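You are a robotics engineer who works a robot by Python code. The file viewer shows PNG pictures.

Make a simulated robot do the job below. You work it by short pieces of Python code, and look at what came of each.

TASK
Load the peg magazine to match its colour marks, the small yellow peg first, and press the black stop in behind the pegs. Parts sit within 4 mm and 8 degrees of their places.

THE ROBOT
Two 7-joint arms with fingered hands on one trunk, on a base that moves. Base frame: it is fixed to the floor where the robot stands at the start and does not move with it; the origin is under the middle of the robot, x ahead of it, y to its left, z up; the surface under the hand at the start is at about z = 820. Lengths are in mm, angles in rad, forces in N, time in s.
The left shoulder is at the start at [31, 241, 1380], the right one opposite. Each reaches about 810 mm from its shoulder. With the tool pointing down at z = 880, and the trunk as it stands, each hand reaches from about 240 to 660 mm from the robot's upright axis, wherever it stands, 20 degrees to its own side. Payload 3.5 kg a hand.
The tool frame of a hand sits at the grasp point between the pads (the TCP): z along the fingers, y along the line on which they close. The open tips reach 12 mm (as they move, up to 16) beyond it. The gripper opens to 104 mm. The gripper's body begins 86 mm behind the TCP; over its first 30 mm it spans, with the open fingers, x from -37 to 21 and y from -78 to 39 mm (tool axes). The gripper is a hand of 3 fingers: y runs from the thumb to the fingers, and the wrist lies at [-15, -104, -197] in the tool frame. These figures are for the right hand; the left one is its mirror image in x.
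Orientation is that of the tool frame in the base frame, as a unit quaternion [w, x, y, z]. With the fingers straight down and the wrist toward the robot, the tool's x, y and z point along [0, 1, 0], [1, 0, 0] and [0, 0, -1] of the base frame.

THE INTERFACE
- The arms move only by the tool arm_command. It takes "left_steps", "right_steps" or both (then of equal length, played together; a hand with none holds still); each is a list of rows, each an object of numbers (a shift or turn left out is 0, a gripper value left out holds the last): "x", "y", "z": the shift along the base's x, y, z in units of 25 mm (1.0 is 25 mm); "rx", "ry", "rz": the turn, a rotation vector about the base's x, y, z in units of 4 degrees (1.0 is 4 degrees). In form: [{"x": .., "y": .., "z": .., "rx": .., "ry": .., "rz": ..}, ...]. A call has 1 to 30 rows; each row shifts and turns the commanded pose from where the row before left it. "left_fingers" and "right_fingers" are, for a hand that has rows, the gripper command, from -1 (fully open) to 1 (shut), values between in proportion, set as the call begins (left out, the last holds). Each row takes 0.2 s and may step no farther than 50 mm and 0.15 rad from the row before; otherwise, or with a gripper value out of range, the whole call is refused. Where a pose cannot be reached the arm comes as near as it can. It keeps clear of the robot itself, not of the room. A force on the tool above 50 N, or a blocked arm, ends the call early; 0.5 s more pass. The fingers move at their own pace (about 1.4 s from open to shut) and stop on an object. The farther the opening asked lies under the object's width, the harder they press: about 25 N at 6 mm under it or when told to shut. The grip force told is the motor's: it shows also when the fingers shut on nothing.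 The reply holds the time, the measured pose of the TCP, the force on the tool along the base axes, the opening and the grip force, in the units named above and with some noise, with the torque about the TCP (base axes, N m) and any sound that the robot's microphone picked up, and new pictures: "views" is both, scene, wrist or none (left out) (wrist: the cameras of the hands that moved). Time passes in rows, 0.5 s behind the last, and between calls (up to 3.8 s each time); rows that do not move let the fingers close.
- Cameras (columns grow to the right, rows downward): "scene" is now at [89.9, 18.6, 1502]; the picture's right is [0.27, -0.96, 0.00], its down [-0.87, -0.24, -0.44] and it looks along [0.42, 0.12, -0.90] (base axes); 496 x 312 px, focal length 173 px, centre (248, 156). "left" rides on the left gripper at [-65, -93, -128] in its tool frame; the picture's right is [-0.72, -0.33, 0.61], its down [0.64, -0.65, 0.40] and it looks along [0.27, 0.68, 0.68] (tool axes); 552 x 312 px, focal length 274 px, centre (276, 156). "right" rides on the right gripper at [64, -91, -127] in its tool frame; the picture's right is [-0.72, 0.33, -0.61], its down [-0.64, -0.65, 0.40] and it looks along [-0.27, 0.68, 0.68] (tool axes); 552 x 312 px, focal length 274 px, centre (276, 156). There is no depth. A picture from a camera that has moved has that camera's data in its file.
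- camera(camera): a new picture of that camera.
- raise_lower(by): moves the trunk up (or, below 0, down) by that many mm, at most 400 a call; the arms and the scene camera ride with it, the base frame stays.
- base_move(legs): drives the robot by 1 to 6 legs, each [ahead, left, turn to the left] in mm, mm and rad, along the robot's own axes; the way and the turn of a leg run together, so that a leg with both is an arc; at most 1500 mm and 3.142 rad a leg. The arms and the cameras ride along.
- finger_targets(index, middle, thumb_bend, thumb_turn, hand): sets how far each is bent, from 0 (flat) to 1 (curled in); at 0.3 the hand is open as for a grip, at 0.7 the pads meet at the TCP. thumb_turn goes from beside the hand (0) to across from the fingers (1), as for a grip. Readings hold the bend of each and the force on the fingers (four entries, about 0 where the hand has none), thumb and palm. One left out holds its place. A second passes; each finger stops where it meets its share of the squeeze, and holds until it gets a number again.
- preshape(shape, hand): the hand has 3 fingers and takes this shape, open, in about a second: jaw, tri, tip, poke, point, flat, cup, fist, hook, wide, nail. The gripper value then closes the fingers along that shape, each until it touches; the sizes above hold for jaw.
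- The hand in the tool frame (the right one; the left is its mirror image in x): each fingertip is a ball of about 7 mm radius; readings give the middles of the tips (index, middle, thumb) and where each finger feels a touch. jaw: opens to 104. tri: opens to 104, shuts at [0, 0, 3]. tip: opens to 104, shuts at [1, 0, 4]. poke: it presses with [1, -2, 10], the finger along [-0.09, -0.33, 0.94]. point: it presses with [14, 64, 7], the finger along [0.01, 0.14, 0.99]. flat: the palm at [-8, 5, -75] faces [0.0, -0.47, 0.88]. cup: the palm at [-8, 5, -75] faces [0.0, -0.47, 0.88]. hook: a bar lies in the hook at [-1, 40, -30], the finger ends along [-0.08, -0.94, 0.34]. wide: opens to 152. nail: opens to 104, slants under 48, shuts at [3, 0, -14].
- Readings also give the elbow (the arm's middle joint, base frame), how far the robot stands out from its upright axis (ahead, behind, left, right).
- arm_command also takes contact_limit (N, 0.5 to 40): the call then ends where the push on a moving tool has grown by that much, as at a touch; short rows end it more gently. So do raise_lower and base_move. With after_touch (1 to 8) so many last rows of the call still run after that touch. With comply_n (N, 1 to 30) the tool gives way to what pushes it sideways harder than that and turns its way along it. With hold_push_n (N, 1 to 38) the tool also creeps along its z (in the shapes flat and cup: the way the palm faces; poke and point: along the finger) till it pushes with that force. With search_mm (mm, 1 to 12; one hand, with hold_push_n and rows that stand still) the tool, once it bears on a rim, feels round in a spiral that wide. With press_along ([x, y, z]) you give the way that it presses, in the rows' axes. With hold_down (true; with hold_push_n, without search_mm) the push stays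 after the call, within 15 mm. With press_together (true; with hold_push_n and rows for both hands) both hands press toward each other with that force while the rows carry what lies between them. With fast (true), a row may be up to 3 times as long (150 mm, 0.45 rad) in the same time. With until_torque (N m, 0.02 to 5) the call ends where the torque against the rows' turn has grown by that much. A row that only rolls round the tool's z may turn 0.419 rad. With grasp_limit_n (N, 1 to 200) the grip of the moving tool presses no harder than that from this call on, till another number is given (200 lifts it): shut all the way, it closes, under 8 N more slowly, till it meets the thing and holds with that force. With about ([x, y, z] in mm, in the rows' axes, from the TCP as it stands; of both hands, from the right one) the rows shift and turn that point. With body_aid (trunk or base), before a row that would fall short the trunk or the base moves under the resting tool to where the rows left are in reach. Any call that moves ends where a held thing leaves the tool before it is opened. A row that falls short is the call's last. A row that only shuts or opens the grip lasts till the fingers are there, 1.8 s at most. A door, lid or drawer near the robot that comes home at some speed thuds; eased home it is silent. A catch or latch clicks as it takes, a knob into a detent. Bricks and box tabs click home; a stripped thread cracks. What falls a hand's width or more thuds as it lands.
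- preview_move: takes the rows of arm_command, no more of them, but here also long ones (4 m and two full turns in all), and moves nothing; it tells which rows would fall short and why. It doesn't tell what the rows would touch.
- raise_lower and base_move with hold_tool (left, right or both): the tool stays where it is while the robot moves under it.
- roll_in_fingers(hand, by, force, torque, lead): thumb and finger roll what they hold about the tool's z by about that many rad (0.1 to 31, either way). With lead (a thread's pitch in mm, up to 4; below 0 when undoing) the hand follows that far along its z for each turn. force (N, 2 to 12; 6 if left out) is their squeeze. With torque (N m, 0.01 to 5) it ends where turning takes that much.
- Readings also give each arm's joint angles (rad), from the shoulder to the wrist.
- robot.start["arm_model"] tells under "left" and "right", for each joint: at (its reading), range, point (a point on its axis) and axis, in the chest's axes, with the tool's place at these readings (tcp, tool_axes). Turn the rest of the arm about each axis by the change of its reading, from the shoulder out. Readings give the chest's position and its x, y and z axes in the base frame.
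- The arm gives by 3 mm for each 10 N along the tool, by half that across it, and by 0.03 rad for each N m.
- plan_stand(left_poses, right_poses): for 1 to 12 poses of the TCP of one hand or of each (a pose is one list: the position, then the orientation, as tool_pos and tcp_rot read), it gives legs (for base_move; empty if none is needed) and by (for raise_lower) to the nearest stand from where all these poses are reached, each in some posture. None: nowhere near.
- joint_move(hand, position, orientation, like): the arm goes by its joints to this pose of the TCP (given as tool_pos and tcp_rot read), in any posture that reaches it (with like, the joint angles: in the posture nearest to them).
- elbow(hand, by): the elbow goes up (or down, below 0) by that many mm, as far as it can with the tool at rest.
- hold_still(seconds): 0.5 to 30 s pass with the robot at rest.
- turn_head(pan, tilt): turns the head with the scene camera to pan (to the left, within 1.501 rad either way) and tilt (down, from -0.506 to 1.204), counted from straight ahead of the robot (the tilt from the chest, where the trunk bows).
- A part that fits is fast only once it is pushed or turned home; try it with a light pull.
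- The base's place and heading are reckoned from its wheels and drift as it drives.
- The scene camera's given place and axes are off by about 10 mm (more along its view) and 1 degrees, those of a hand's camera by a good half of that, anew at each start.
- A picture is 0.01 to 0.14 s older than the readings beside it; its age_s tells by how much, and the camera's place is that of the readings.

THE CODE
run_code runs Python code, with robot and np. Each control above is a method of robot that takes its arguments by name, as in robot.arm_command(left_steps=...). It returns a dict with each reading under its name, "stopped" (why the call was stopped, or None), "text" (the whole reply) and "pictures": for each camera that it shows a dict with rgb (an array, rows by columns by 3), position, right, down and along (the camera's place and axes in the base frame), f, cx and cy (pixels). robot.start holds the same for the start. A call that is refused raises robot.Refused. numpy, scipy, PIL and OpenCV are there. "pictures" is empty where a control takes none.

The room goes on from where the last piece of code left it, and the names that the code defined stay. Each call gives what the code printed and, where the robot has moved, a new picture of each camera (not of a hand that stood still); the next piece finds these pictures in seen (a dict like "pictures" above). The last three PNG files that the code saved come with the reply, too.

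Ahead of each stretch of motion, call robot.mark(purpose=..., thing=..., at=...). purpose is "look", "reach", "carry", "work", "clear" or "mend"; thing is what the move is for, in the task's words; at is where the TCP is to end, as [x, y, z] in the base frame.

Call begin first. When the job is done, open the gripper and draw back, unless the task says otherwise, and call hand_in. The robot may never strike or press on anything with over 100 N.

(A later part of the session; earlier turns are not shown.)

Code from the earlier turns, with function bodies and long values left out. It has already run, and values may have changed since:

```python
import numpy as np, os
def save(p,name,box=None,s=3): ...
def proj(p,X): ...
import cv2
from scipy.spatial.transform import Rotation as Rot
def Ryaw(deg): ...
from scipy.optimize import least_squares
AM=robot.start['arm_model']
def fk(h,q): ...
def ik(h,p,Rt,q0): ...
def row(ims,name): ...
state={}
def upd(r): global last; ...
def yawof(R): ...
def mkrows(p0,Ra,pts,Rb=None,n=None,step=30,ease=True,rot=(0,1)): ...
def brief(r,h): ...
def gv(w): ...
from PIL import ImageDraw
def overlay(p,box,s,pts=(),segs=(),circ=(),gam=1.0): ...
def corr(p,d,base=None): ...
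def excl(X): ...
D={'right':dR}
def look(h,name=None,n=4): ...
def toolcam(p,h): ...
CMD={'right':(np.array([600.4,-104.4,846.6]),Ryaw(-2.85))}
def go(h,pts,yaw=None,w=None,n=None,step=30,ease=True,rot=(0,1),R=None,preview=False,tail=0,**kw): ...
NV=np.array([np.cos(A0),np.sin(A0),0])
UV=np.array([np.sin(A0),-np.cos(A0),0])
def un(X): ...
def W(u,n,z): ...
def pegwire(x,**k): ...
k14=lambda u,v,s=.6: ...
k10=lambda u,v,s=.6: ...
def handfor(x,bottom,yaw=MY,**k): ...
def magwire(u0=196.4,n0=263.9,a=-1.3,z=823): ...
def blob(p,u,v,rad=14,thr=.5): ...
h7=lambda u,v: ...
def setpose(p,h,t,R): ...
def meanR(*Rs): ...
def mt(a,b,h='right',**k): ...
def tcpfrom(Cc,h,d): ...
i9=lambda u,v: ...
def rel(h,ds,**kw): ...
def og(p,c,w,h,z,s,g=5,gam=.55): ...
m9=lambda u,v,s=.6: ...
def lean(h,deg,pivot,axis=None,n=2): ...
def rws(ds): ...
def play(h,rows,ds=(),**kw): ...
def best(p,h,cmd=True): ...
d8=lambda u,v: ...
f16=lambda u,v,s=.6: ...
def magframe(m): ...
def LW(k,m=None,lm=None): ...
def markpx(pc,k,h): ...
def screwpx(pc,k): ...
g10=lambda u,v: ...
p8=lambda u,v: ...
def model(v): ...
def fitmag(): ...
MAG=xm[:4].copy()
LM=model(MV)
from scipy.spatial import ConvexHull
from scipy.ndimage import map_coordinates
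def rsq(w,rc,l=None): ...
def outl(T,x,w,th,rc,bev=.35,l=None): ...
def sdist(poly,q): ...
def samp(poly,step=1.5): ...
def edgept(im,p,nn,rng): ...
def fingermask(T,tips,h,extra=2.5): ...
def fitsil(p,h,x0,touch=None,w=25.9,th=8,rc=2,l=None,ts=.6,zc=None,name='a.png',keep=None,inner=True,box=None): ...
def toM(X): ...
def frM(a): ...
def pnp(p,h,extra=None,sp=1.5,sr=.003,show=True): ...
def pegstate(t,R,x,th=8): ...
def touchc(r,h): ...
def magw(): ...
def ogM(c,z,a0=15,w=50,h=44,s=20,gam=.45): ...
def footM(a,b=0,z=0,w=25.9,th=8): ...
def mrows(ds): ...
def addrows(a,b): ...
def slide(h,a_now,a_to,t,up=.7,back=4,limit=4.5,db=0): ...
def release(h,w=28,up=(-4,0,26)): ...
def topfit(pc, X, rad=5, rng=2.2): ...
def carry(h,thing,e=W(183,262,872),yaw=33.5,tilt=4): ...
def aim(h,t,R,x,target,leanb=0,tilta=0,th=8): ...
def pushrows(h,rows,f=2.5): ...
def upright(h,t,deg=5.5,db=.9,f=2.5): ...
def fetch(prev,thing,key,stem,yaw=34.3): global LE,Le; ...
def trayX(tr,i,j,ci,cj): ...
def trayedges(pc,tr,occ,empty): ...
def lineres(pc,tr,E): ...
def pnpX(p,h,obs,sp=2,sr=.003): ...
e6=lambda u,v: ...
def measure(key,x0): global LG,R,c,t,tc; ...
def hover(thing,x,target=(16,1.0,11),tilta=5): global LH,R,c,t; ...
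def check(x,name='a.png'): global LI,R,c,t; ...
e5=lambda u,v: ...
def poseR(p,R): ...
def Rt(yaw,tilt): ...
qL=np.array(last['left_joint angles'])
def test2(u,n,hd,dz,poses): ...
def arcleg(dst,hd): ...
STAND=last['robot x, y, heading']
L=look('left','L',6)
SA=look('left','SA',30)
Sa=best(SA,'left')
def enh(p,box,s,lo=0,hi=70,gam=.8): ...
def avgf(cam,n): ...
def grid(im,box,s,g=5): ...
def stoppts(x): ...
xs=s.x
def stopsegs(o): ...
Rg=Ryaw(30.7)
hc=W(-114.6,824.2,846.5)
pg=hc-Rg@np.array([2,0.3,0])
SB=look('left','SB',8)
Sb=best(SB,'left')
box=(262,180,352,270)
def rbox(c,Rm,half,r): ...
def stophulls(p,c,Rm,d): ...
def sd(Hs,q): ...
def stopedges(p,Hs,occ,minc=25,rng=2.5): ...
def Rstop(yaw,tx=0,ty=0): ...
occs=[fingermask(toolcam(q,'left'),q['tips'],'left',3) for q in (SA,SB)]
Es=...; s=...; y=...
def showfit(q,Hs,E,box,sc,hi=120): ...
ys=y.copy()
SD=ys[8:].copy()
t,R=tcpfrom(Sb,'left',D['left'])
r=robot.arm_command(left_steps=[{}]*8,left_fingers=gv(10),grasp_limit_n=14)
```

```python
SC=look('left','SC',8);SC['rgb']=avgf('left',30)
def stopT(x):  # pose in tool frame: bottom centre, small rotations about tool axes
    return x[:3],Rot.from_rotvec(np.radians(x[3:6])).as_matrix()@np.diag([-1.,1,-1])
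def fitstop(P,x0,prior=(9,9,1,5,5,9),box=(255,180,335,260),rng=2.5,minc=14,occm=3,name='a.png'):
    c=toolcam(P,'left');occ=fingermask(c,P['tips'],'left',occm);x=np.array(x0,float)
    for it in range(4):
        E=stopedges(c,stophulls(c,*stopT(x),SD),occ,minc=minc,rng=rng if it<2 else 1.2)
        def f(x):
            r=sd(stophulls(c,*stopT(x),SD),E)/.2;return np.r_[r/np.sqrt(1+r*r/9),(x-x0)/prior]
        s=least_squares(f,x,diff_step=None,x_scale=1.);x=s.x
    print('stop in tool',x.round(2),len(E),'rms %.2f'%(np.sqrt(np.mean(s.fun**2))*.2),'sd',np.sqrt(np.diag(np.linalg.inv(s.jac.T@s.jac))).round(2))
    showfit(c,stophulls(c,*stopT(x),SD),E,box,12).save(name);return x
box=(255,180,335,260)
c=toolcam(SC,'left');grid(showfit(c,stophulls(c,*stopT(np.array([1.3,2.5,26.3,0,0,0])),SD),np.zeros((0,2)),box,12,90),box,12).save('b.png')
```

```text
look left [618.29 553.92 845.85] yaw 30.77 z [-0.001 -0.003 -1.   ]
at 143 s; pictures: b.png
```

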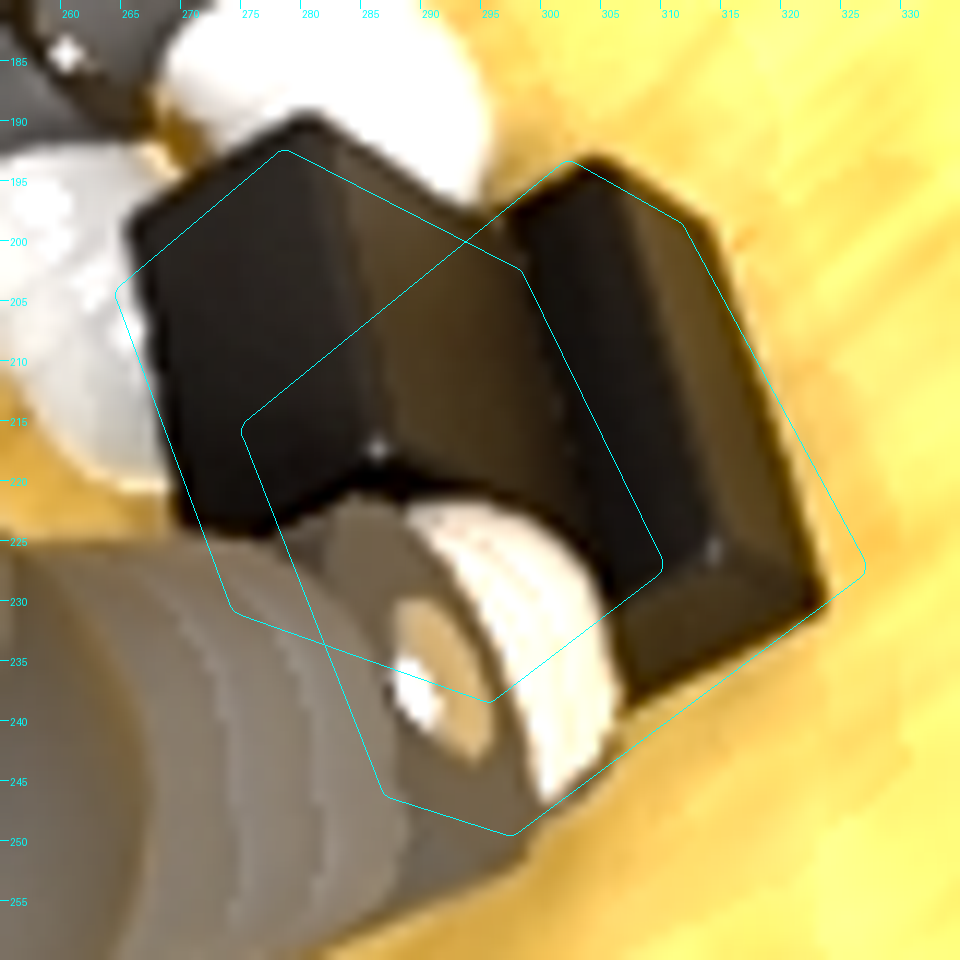

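```python
def scorn(x,k,ins=.35):
    c,Rm=stopT(x);fx,fy,fh,hx,hy,hh,r=SD
    wx,wy,z0,z1=(fx,fy,0,fh) if k[0]=='f' else (hx,hy,fh,hh)
    return c+Rm@np.array([(wx/2-ins)*(1 if k[1]=='R' else -1),(wy/2-ins)*(1 if k[2]=='F' else -1),z1-ins if k[3]=='1' else z0+ins])
ob={'hRF1':(280.8,189),'hLF1':(265.2,198.3),'hRN1':(286.8,217.5),'fRF1':(305,192.7),'fRF0':(314.3,199),'fRN0':(324.2,230.5),'fRN1':(314.7,225.8)}
s=least_squares(lambda x:np.r_[np.concatenate([proj(c,scorn(x,k))-uv for k,uv in ob.items()]),(x[2]-26)/1],[1,2,26,0,0,0]);print(s.x.round(2),s.fun.round(1))
_fm=fingermask
def thumbocc(P):
    poly=np.array([(240,224),(276,224),(284,219.5),(296,220),(304,225),(308.5,236),(308,250),(240,270)],np.float32)
    return lambda q:np.array([cv2.pointPolygonTest(poly,(float(a),float(b)),True)>-1.5 for a,b in q])
def fitstop(P,x0,prior=(9,9,1,5,5,9),box=(255,180,335,260),rng=2.5,minc=14,name='a.png',occ=None):
    c=toolcam(P,'left');occ=occ or thumbocc(P);x=np.array(x0,float);x0=x.copy()
    for it in range(4):
        E=stopedges(c,stophulls(c,*stopT(x),SD),occ,minc=minc,rng=rng if it<2 else 1.2)
        def f(x):
            r=sd(stophulls(c,*stopT(x),SD),E)/.2;return np.r_[r/np.sqrt(1+r*r/9),(x-x0)/prior]
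        s=least_squares(f,x,x_scale=1.);x=s.x
    print('stop in tool',x.round(2),len(E),'rms %.2f'%(np.sqrt(np.mean(s.fun**2))*.2),'sd',np.sqrt(np.diag(np.linalg.inv(s.jac.T@s.jac))).round(2))
    showfit(c,stophulls(c,*stopT(x),SD),E,box,12).save(name);return x
xc=fitstop(SC,s.x)
```

```text
[ 1.61  3.62 25.78  2.3   1.4   9.76] [-0.2  0.3  0.5 -0.   0.   0.   0.1  0.2 -0.1 -0.1 -0.1  0.1 -0.2 -0.4 -0.2]
stop in tool [ 1.37  3.02 24.92  2.55  1.76  9.34] 111 rms 0.10 sd [0.07 0.12 0.22 0.29 0.17 0.21]
at 143 s; pictures: a.png
```

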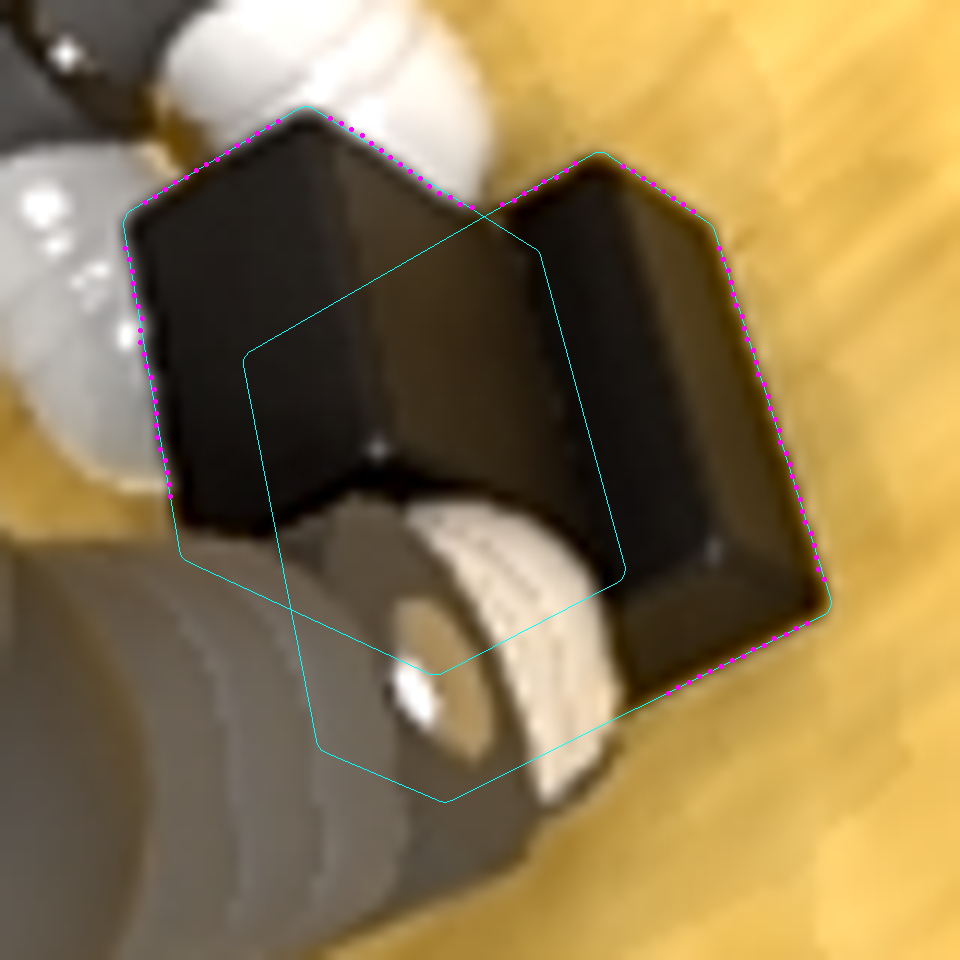

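```python
cl=corr(L,D['left'])
overlay(cl,(300,100,520,312),4,pts=[LW(k) for k in LM],segs=magw()).save('a.png')
print(AM['left'] if isinstance(AM,dict) else AM)
```

```text
{'at': [-0.14329, 0.78679, 0.43494, 2.22041, 0.84561, -1.49697, 0.19321], 'range': [[-1.15192, 2.96706], [-0.40143, 2.56563], [-2.56563, 2.56563], [0.03491, 2.51327], [-2.86234, 2.86234], [-2.00713, 2.00713], [-3.00197, 3.00197]], 'point': [[20.0, 173.5, 0.0], [20.0, 240.5, 0.0], [10.9, 304.6, -63.2], [16.6, 462.6, -206.0], [102.8, 466.9, -169.7], [256.0, 430.7, -64.7], [290.5, 430.7, -107.6]], 'axis': [[0.0, -1.0, 0.0], [0.9897, 0.0, -0.1429], [0.1009, -0.7081, 0.6989], [0.3253, -0.6404, -0.6957], [-0.8097, 0.1914, -0.5547], [-0.1497, -0.9814, -0.12], [-0.6256, 0.0, 0.7801]], 'slides': [False, False, False, False, False, False, False], 'tcp': [366.4, 415.6, -258.7], 'tool_axes': [[0.0, 1.0, 0.0], [0.9995, 0.0, 0.0302], [0.0302, 0.0, -0.9995]]}
at 143 s; pictures: a.png
```

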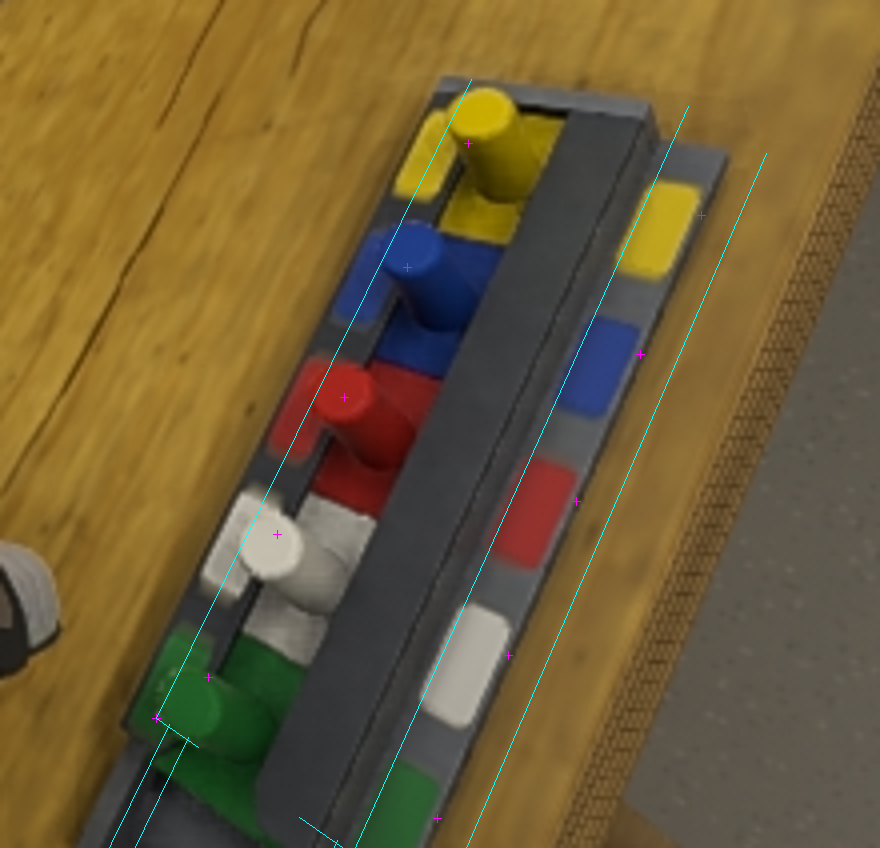

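```python
MAG0=np.array(MAG,float).copy()
ob={'yN':(464.75,157.5),'bN':(449.75,191.75),'rN':(433.5,228.25),'wN':(416.5,266.25),'yF':(406.25,138.75),'wF':(358.5,236)}
def f(m):
    o,B=magframe(m);return np.r_[np.concatenate([proj(cl,o+B@LM[k])-uv for k,uv in ob.items()]),(m[2]-823.2)/1.]
s=least_squares(f,MAG0);print(s.x.round(2),s.fun.round(1));MAG1=s.x.copy()
o,B=magframe(MAG1);pk=o+B@np.array([14,0,0]);print(pk,un(pk))
yw=34+MAG1[3]+9.3
tgt=pk+[0,0,25.5]
def ikat(p,R,b=(-7.9,-12.3,0.),dz=-190,q0=None):
    Rz=Rot.from_euler('z',b[2]).as_matrix();k=-dz/190
    c=np.array([b[0],b[1],0])+Rz@np.array([14+38*k,0,1381+dz]);Rc=Rz@Rot.from_euler('y',0.03+.109*k).as_matrix()
    q,e,m=ik('left',Rc.T@(p-c),Rc.T@R,qL if q0 is None else q0);el=Rc@fk('left',q)[2][3]+c
    return 'e%.0f m%.2f q %s el %s'%(e,m,q.round(2),un(el).round())
for dz in(-190,-100,-250):
  print(dz,ikat(tgt,Ryaw(yw),dz=dz))
for b in [(-7.9,-12.3,-.3),(-7.9,-12.3,-.5),(-7.9,-12.3,.3),(-10,-110,0),(-12,-160,0),(-12,-228,0),(-12,-228,.3),STAND]:
  print(b,un(np.r_[b[:2],0]).round(),ikat(tgt,Ryaw(yw),b))
go('left',[CMD['left'][0]+[0,0,40],W(20,600,915),W(170,340,905),tgt+[0,0,30],tgt],yaw=yw,step=34,preview=True)
```

```text
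[191.39 266.75 824.15  -0.96] [-0.6 -0.2 -0.8  0.  -0.5 -0.2 -0.4 -0.   1.3  0.5  1.5  0.2  0.9]
[335.803 -21.237 824.145] [205.385 266.518 824.145]
-190 e0 m0.00 q [ 0.13 -0.37 -0.91  1.89 -1.   -2.01  1.15] el [-38. 121. 915.]
-100 e0 m0.12 q [ 0.18 -0.2  -0.95  1.65 -0.72 -1.88  1.48] el [-69. 156. 992.]
-250 e0 m0.09 q [ 1.88 -0.18 -1.93  2.    1.39 -1.8   2.91] el [  82.  387. 1156.]
(-7.9, -12.3, -0.3) [  6. -13.   0.] e0 m0.01 q [-0.01 -0.33 -0.71  2.13 -1.15 -2.    1.11] el [-34. 116. 909.]
(-7.9, -12.3, -0.5) [  6. -13.   0.] e0 m0.01 q [-0.11 -0.31 -0.58  2.29 -1.2  -2.    1.11] el [-34. 117. 908.]
(-7.9, -12.3, 0.3) [  6. -13.   0.] e0 m0.05 q [ 1.37 -0.34 -1.84  1.66  0.84 -1.96  2.44] el [  -9.  335. 1090.]
(-10, -110, 0) [ 86. -70.   0.] e0 m0.11 q [ 1.58  0.19 -2.01  2.2   0.99 -1.9   2.83] el [  67.  387. 1136.]
(-12, -160, 0) [126. -99.   0.] e0 m0.07 q [ 1.53  0.39 -2.    2.32  0.85 -1.94  2.74] el [  48.  379. 1124.]
(-12, -228, 0) [ 182. -137.    0.] e0 m0.02 q [ 1.34  0.73 -1.85  2.44  0.6  -1.98  2.46] el [  -2.  343. 1093.]
(-12, -228, 0.3) [ 182. -137.    0.] e0 m0.16 q [ 1.44  0.4  -1.86  2.2   0.65 -1.85  2.28] el [ -36.  291. 1103.]
[-12.6, -227.8, 0.527] [ 182. -138.    0.] e0 m0.23 q [ 1.4   0.18 -1.79  2.    0.61 -1.78  2.06] el [ -61.  236. 1090.]
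23 every row is in reach
left fingertips at the last pose, as now bent (base frame): [[352.0, -14.0, 845.0], [337.0, -4.0, 846.0], [325.0, -30.0, 847.0]]
at 143 s; pictures: scene
```

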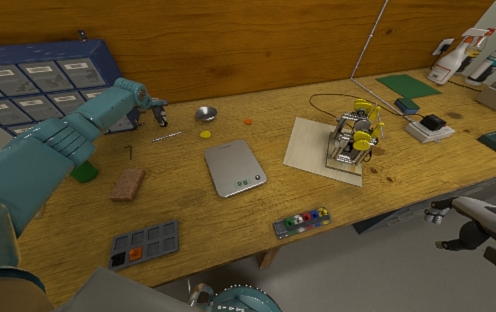

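```python
MAG=MAG1.copy();MYAW=34+MAG[3];E1,E2=magframe(MAG)[1][:,0],magframe(MAG)[1][:,1]
def handforstop(x,a,b,z,ta=0,tb=0,dy=0):
    c,Rm=stopT(x);Rw=Rot.from_rotvec(E1*np.radians(ta)+E2*np.radians(tb)+np.array([0,0,np.radians(dy)])).as_matrix()@magframe(MAG)[1]
    Rh=Rw@Rm.T;return frM((a,b,z))-Rh@c,Rh
ph,Rh=handforstop(xc,14.2,0,0);print(ph,yawof(Rh),Rh[:,2])
p0,Ra=CMD['left']
base=mkrows(p0,Ra,[p0+[0,0,40],W(20,600,915),W(170,340,905),ph+[0,0,25]],Rh,n=14)
for kw in [{},dict(ta=6),dict(ta=-6),dict(tb=6),dict(tb=-6),dict(dy=6),dict(dy=-6)]:
    p2,R2=handforstop(xc,14.2,0,-8,**kw)
    t=robot.preview_move(left_steps=base+mkrows(ph+[0,0,25],Rh,[p2],R2,n=3))['text'];print(kw,t.split('left fingertips')[0].strip(),'|',ikat(p2,R2,q0=np.array([1.5,0,-1.9,2,1,-1.8,2.6])))
```

```text
[333.263 -24.523 848.951] 42.42483080380569 [ 0.054  0.003 -0.999]
{} every row is in reach | e0 m0.11 q [ 1.56 -0.17 -2.    1.88  1.08 -1.9   2.89] el [  72.  375. 1132.]
{'ta': 6} every row is in reach | e0 m0.03 q [ 1.53 -0.25 -2.04  1.84  1.06 -1.98  2.94] el [  84.  357. 1125.]
{'ta': -6} every row is in reach | e0 m0.18 q [ 1.57 -0.1  -1.96  1.9   1.1  -1.82  2.82] el [  56.  392. 1135.]
{'tb': 6} every row is in reach | e0 m0.13 q [ 1.59 -0.23 -2.02  1.78  1.19 -1.88  2.8 ] el [  84.  363. 1142.]
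{'tb': -6} every row is in reach | e0 m0.06 q [ 1.49 -0.11 -1.98  1.97  0.94 -1.94  2.94] el [  55.  386. 1112.]
{'dy': 6} every row is in reach | e0 m0.04 q [ 1.56 -0.2  -2.    1.83  1.16 -1.9   2.96] el [  77.  370. 1134.]
{'dy': -6} every row is in reach | e0 m0.11 q [ 1.55 -0.15 -2.01  1.93  1.01 -1.89  2.81] el [  66.  381. 1129.]
at 143 s; pictures: scene
```

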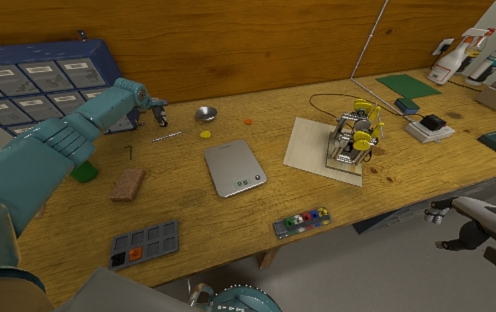

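```python
robot.mark(purpose='carry',thing='black stop',at=[float(v) for v in ph])
p0=CMD['left'][0]
ph2,Rh=handforstop(xc,13.5,0,16)
r=go('left',[p0+W(1,-3,30),p0+W(25,-45,62),W(30,580,918),W(165,345,900),ph2+W(-4,8,14),ph2],R=Rh,step=30,rot=(.1,.85),tail=1)
print(un(r['left_elbow']))
SE=look('left','SE',8);SE['rgb']=avgf('left',24);save(SE,'l.png',box=(200,90,460,312),s=5)
```

```text
left t 148.4 stopped None pos [332.0, -23.6, 863.1] yaw 41.99 z [ 0.057  0.001 -0.998] F [-0.9, -0.9, -0.1] T [0.01, -0.01, 0.0] w 17.1 gf 14.0
   tips [[-7.5, 17.7, 3.3], [10.5, 11.8, 2.1], [-0.3, -13.0, 2.6]] ff [9.9, 0.2, 0.1, 0.1, 10.0, 0.1] q [1.531, -0.14, -1.899, 1.915, 1.058, -2.002, 2.833]
    left_touch [[-6.0, 12.7, 3.1], None, [-0.8, -7.6, 2.9]]
[  58.246  379.632 1127.6  ]
  look left [331.41 -23.93 863.88] yaw 42.24 z [ 0.056  0.002 -0.999]
at 148 s; pictures: scene, left, l.png
```

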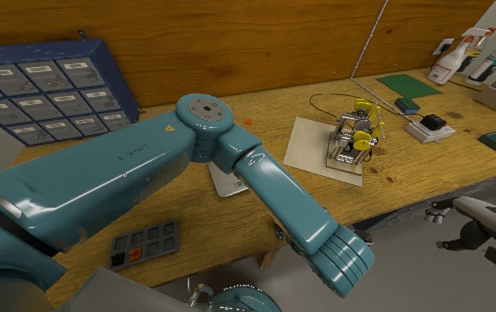

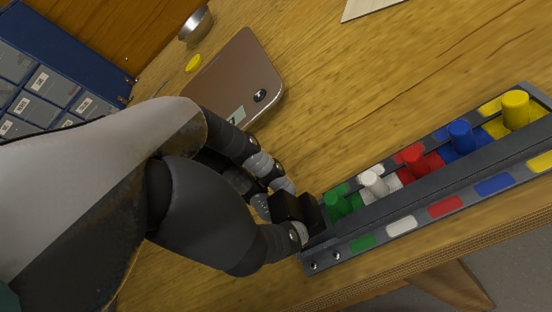

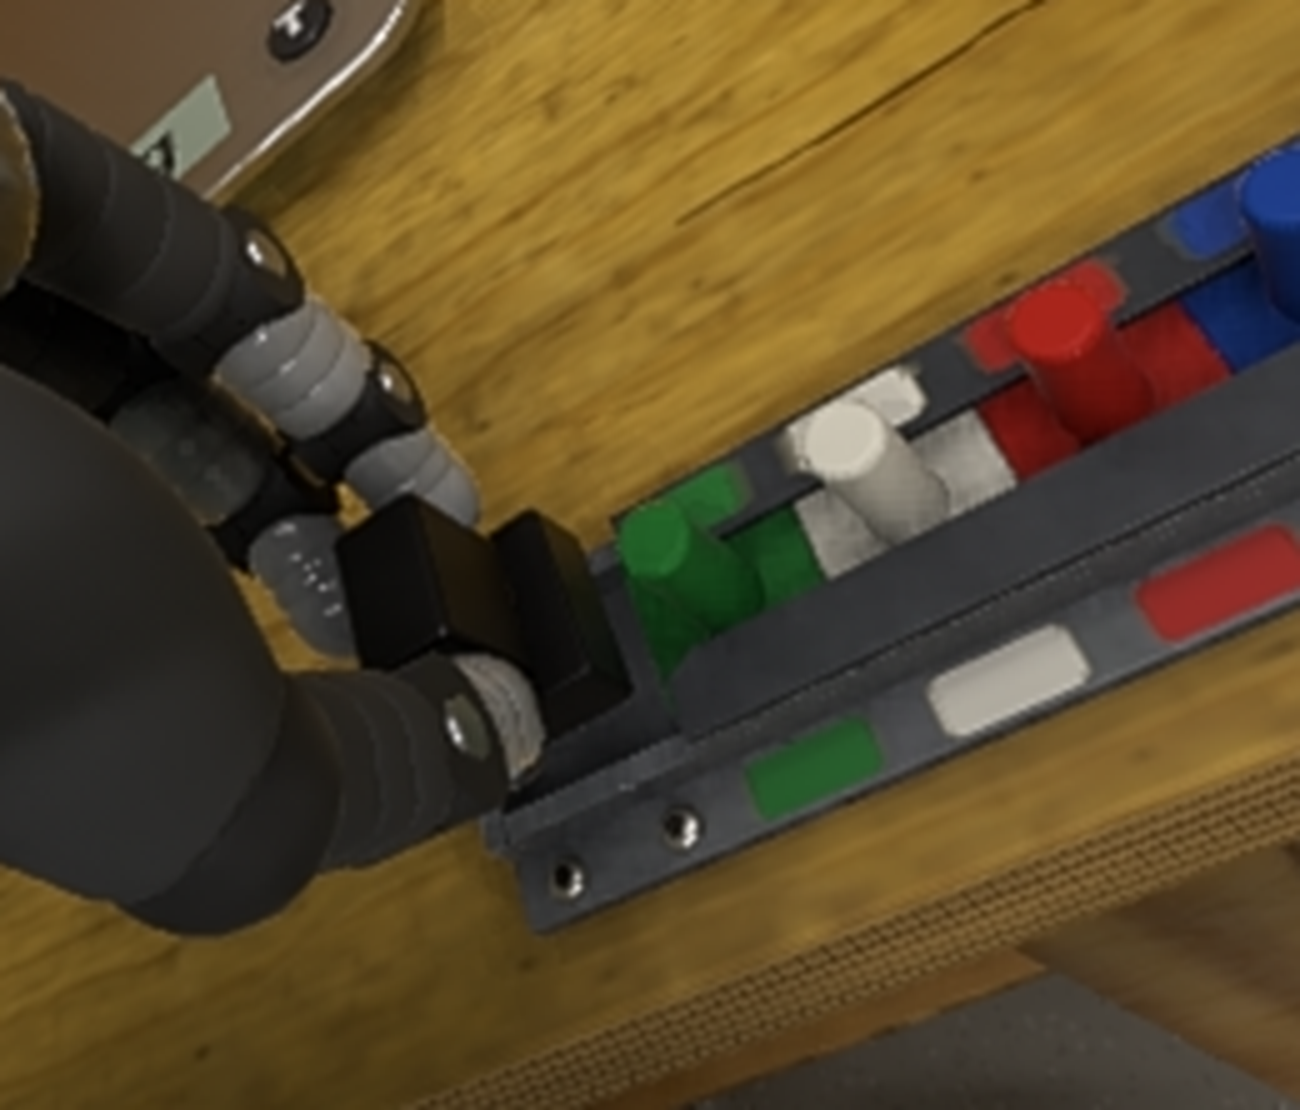

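```python
xe_=fitstop(SE,xc,prior=(2,2,.5,3,3,3),minc=8,name='b.png')
def stopstate(t,R,x,show=True):
    c,Rm=stopT(x);X=t+R@c;Rw=R@Rm;B=magframe(MAG)[1];rv=np.degrees(Rot.from_matrix(B.T@Rw).as_rotvec())
    if show: print('stop bottom centre (a,b,z)',toM(X).round(2),'rot about a,b,z',rv.round(2))
    return X,Rw
cE,tE,RE_=pnp(SE,'left')
X,Rw=stopstate(tE,RE_,xe_)
box=(270,180,390,290)
im=overlay(cE,box,9,pts=[LW(k) for k in LM],segs=magw(),gam=.6);d=ImageDraw.Draw(im)
for v,e in stophulls(cE,X,Rw,SD): d.line([tuple(x) for x in (np.r_[v,v[:1]]-box[:2])*9],fill=(255,255,0))
im.save('a.png')
```

```text
stop in tool [-0.36  2.46 25.03  2.69  0.82  7.12] 109 rms 0.10 sd [0.06 0.1  0.2  0.28 0.17 0.21]
pnp ['s1', 's2', 'gF', 'gN', 'wF', 'wN', 'rF', 'rN', 'bF', 'bN'] rms px 0.46 tcpM [14.15 -2.99 41.27] vs pose [13.86 -5.15 39.74] yaw 42.44 dR [ 0.12 -0.09  0.19]
stop bottom centre (a,b,z) [14.86  0.73 16.4 ] rot about a,b,z [ 0.07 -1.19  2.2 ]
at 148 s; pictures: b.png, a.png
```

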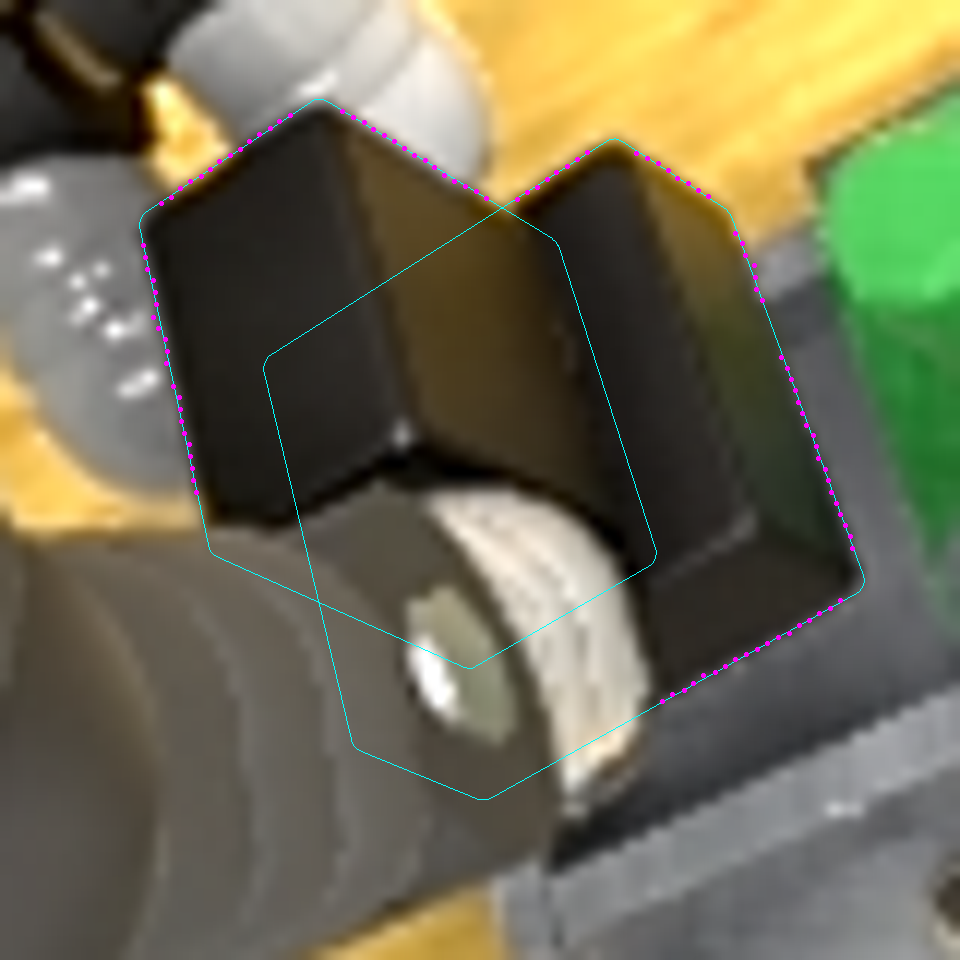

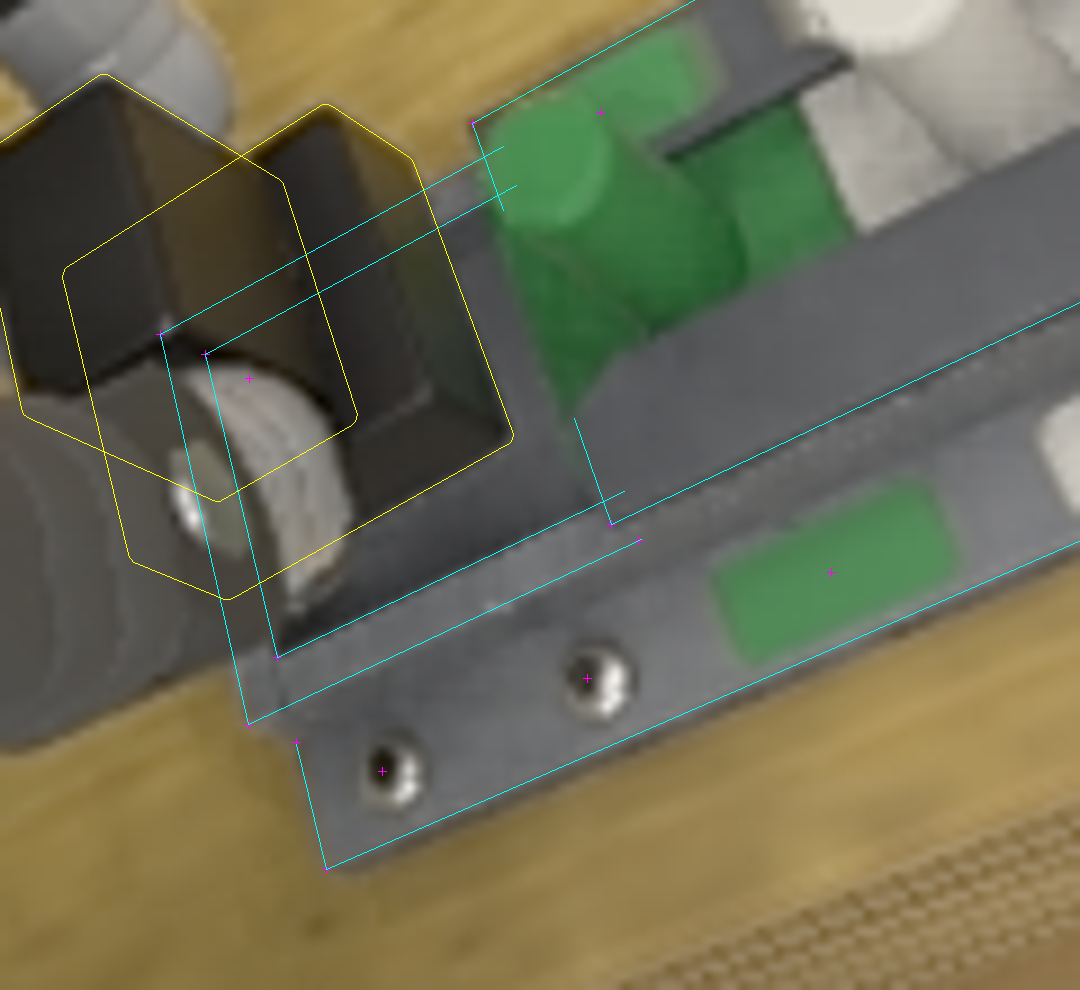

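```python
def aimstop(t,R,x,a,b,z,**kw):
    p2,R2=handforstop(x,a,b,z,**kw);pc,Rc=CMD['left']
    return pc+(p2-t),R2@R.T@Rc
p2,R2=aimstop(tE,RE_,xe_,14.2,0,9.8);print(un(p2-CMD['left'][0]))
r=go('left',[p2],R=R2,n=2,ease=False,tail=1)
def measstop(nm,x0):
    P=look('left',nm,8);P['rgb']=avgf('left',24)
    x=fitstop(P,x0,prior=(2,2,.4,3,3,3),minc=7,name='b.png')
    c,t,R=pnp(P,'left',sp=2);X,Rw=stopstate(t,R,x)
    box=(255,170,375,280)
    im=overlay(c,box,9,pts=[LW(k) for k in LM],segs=magw(),gam=.55);d=ImageDraw.Draw(im)
    for v,e in stophulls(c,X,Rw,SD): d.line([tuple(q) for q in (np.r_[v,v[:1]]-box[:2])*9],fill=(255,255,0))
    im.save('a.png');return P,c,t,R,x
SF,cF,tF,RF_,xf_=measstop('SF',xe_)
```

```text
[-0.302 -0.678 -6.589]
left t 149.4 stopped None pos [329.8, -23.9, 857.4] yaw 40.07 z [ 0.042  0.014 -0.999] F [0.5, 0.6, 0.2] T [-0.04, 0.01, -0.02] w 17.2 gf 13.9
   tips [[-7.5, 17.7, 3.3], [10.5, 11.8, 2.1], [-0.3, -13.0, 2.6]] ff [10.2, 0.5, 0.0, 0.0, 10.2, 0.0] q [1.503, -0.136, -1.909, 1.904, 1.023, -1.998, 2.786]
    left_touch [[-6.3, 13.1, 3.7], [4.2, 11.7, 2.1], [-2.3, -7.6, 2.9]]
  look left [330.41 -24.2  857.92] yaw 40.31 z [ 0.041  0.013 -0.999]
stop in tool [-0.22  2.76 25.57  3.1   0.48  6.79] 94 rms 0.12 sd [0.08 0.19 0.29 0.3  0.21 0.23]
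pnp ['s1', 's2', 'gF', 'gN', 'wF', 'wN', 'rF', 'rN', 'bF', 'bN'] rms px 0.43 tcpM [13.3  -4.07 34.34] vs pose [13.54 -6.14 33.78] yaw 40.46 dR [ 0.05 -0.05  0.15]
stop bottom centre (a,b,z) [13.47 -0.22  8.91] rot about a,b,z [-0.69 -0.44  0.59]
at 149 s; pictures: scene, left, b.png, a.png
```

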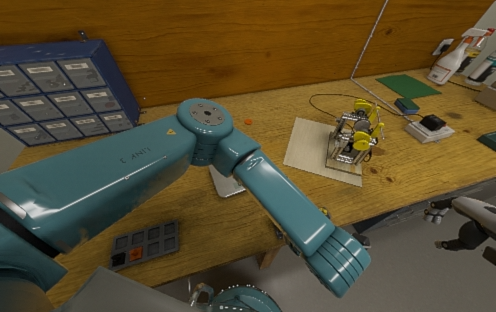

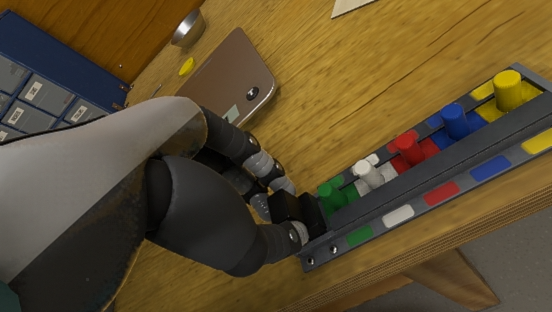

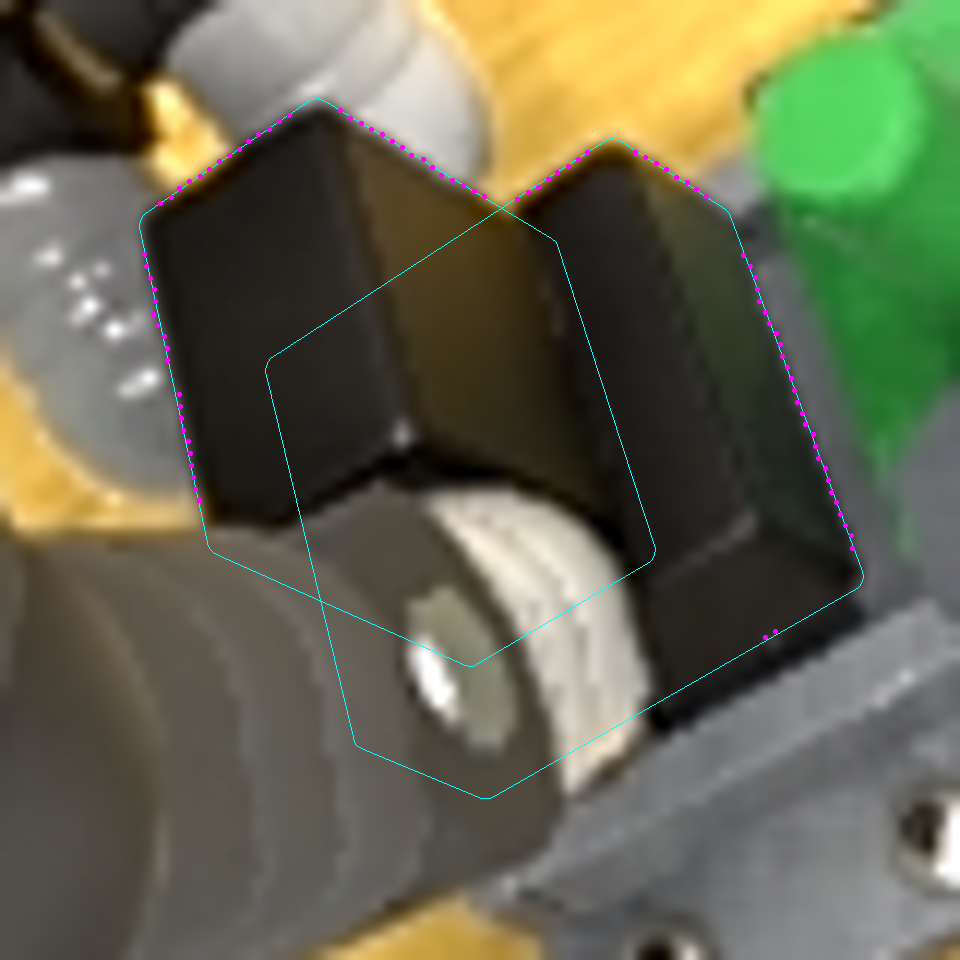

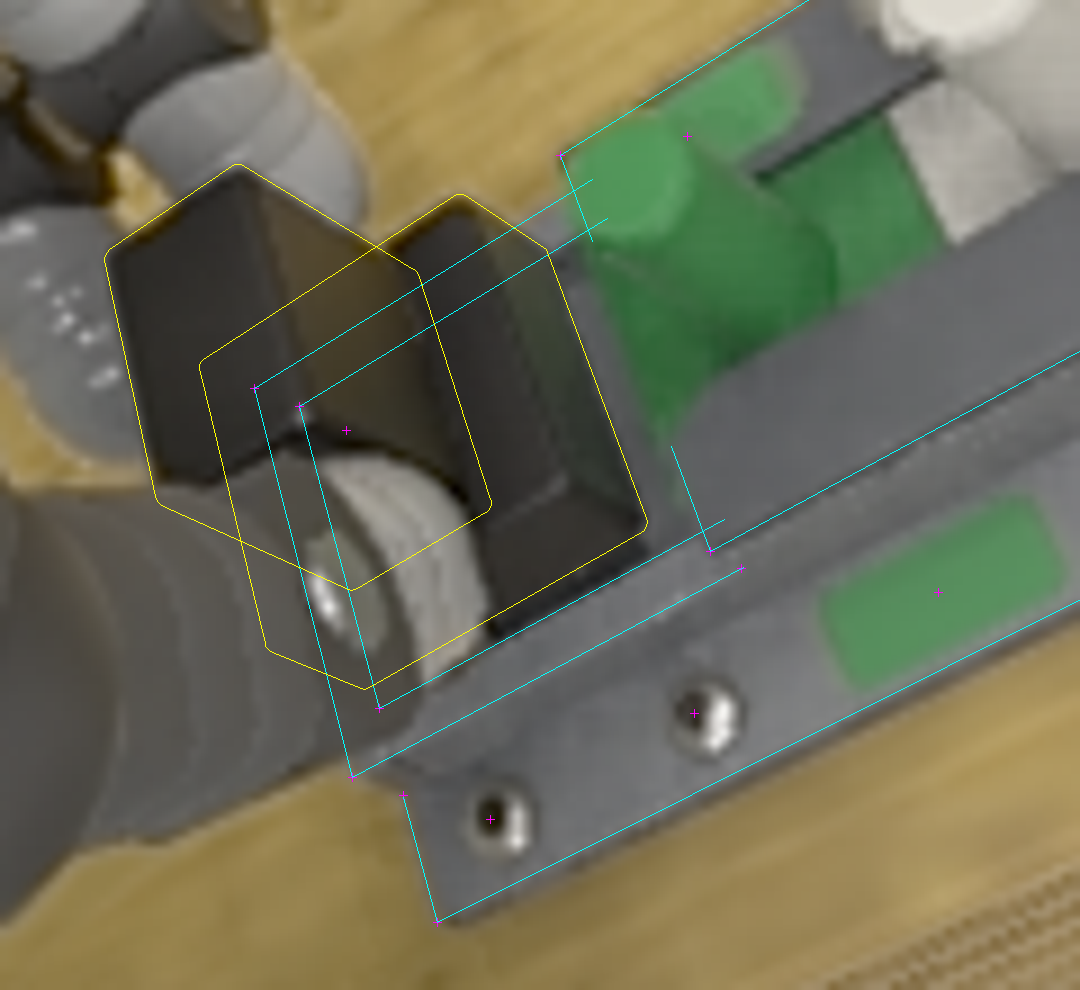

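```python
stopstate(tF,RF_,xe_)
robot.mark(purpose='work',thing='black stop',at=[float(v) for v in CMD['left'][0]+[0,0,-10]])
rows=mrows([(.7,.45,-.5),(0,0,-1.5),(0,0,-1.5),(0,0,-1.5),(0,0,-2),(0,0,-2),(0,0,-2)]);rows[0]['rz']=-.4/4
p0,Rc=CMD['left']
r=robot.arm_command(left_steps=rows,contact_limit=3);upd(r);brief(r,'left')
Rc=Rot.from_euler('z',-.4,degrees=True).as_matrix()@Rc
CMD['left']=(p0+magframe(MAG)[1]@np.array([.7,.45,-11]),Rc) if r['stopped'] is None else (state['left'][0],Rc)
SG,cG,tG,RG_,xg_=measstop('SG',xe_);stopstate(tG,RG_,xe_)
```

```text
stop bottom centre (a,b,z) [13.65 -0.53  9.44] rot about a,b,z [-0.3  -0.07  0.27]
left t 151.1 stopped None pos [331.7, -23.1, 847.1] yaw 39.71 z [ 0.045  0.012 -0.999] F [0.4, -0.2, 2.9] T [-0.03, 0.01, -0.02] w 17.4 gf 14.7
   tips [[-5.8, 16.9, 3.6], [11.4, 11.1, 1.6], [-0.9, -13.5, 1.8]] ff [11.0, 1.0, 0.1, 0.0, 10.6, 0.0] q [1.459, -0.127, -1.911, 1.885, 0.969, -2.004, 2.754]
    left_touch [[-4.6, 13.5, 3.2], [5.3, 11.5, 2.5], [-1.4, -8.9, 2.4]]
  look left [332.06 -25.93 847.84] yaw 39.74 z [ 0.044  0.012 -0.999]
stop in tool [ 0.69  2.81 24.92  0.77  1.79  5.22] 65 rms 0.13 sd [0.13 0.25 0.34 0.33 0.27 0.37]
pnp ['s1', 's2', 'gN', 'wN', 'rN', 'bF', 'bN'] rms px 0.37 tcpM [14.53 -3.22 24.45] vs pose [15.9 -5.7 23.7] yaw 39.86 dR [ 0.05 -0.01  0.12]
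stop bottom centre (a,b,z) [13.86  0.6  -0.33] rot about a,b,z [1.66 0.89 1.6 ]
stop bottom centre (a,b,z) [14.95  0.38 -0.44] rot about a,b,z [-0.18 -0.14 -0.33]
at 151 s; pictures: scene, left, b.png, a.png
```

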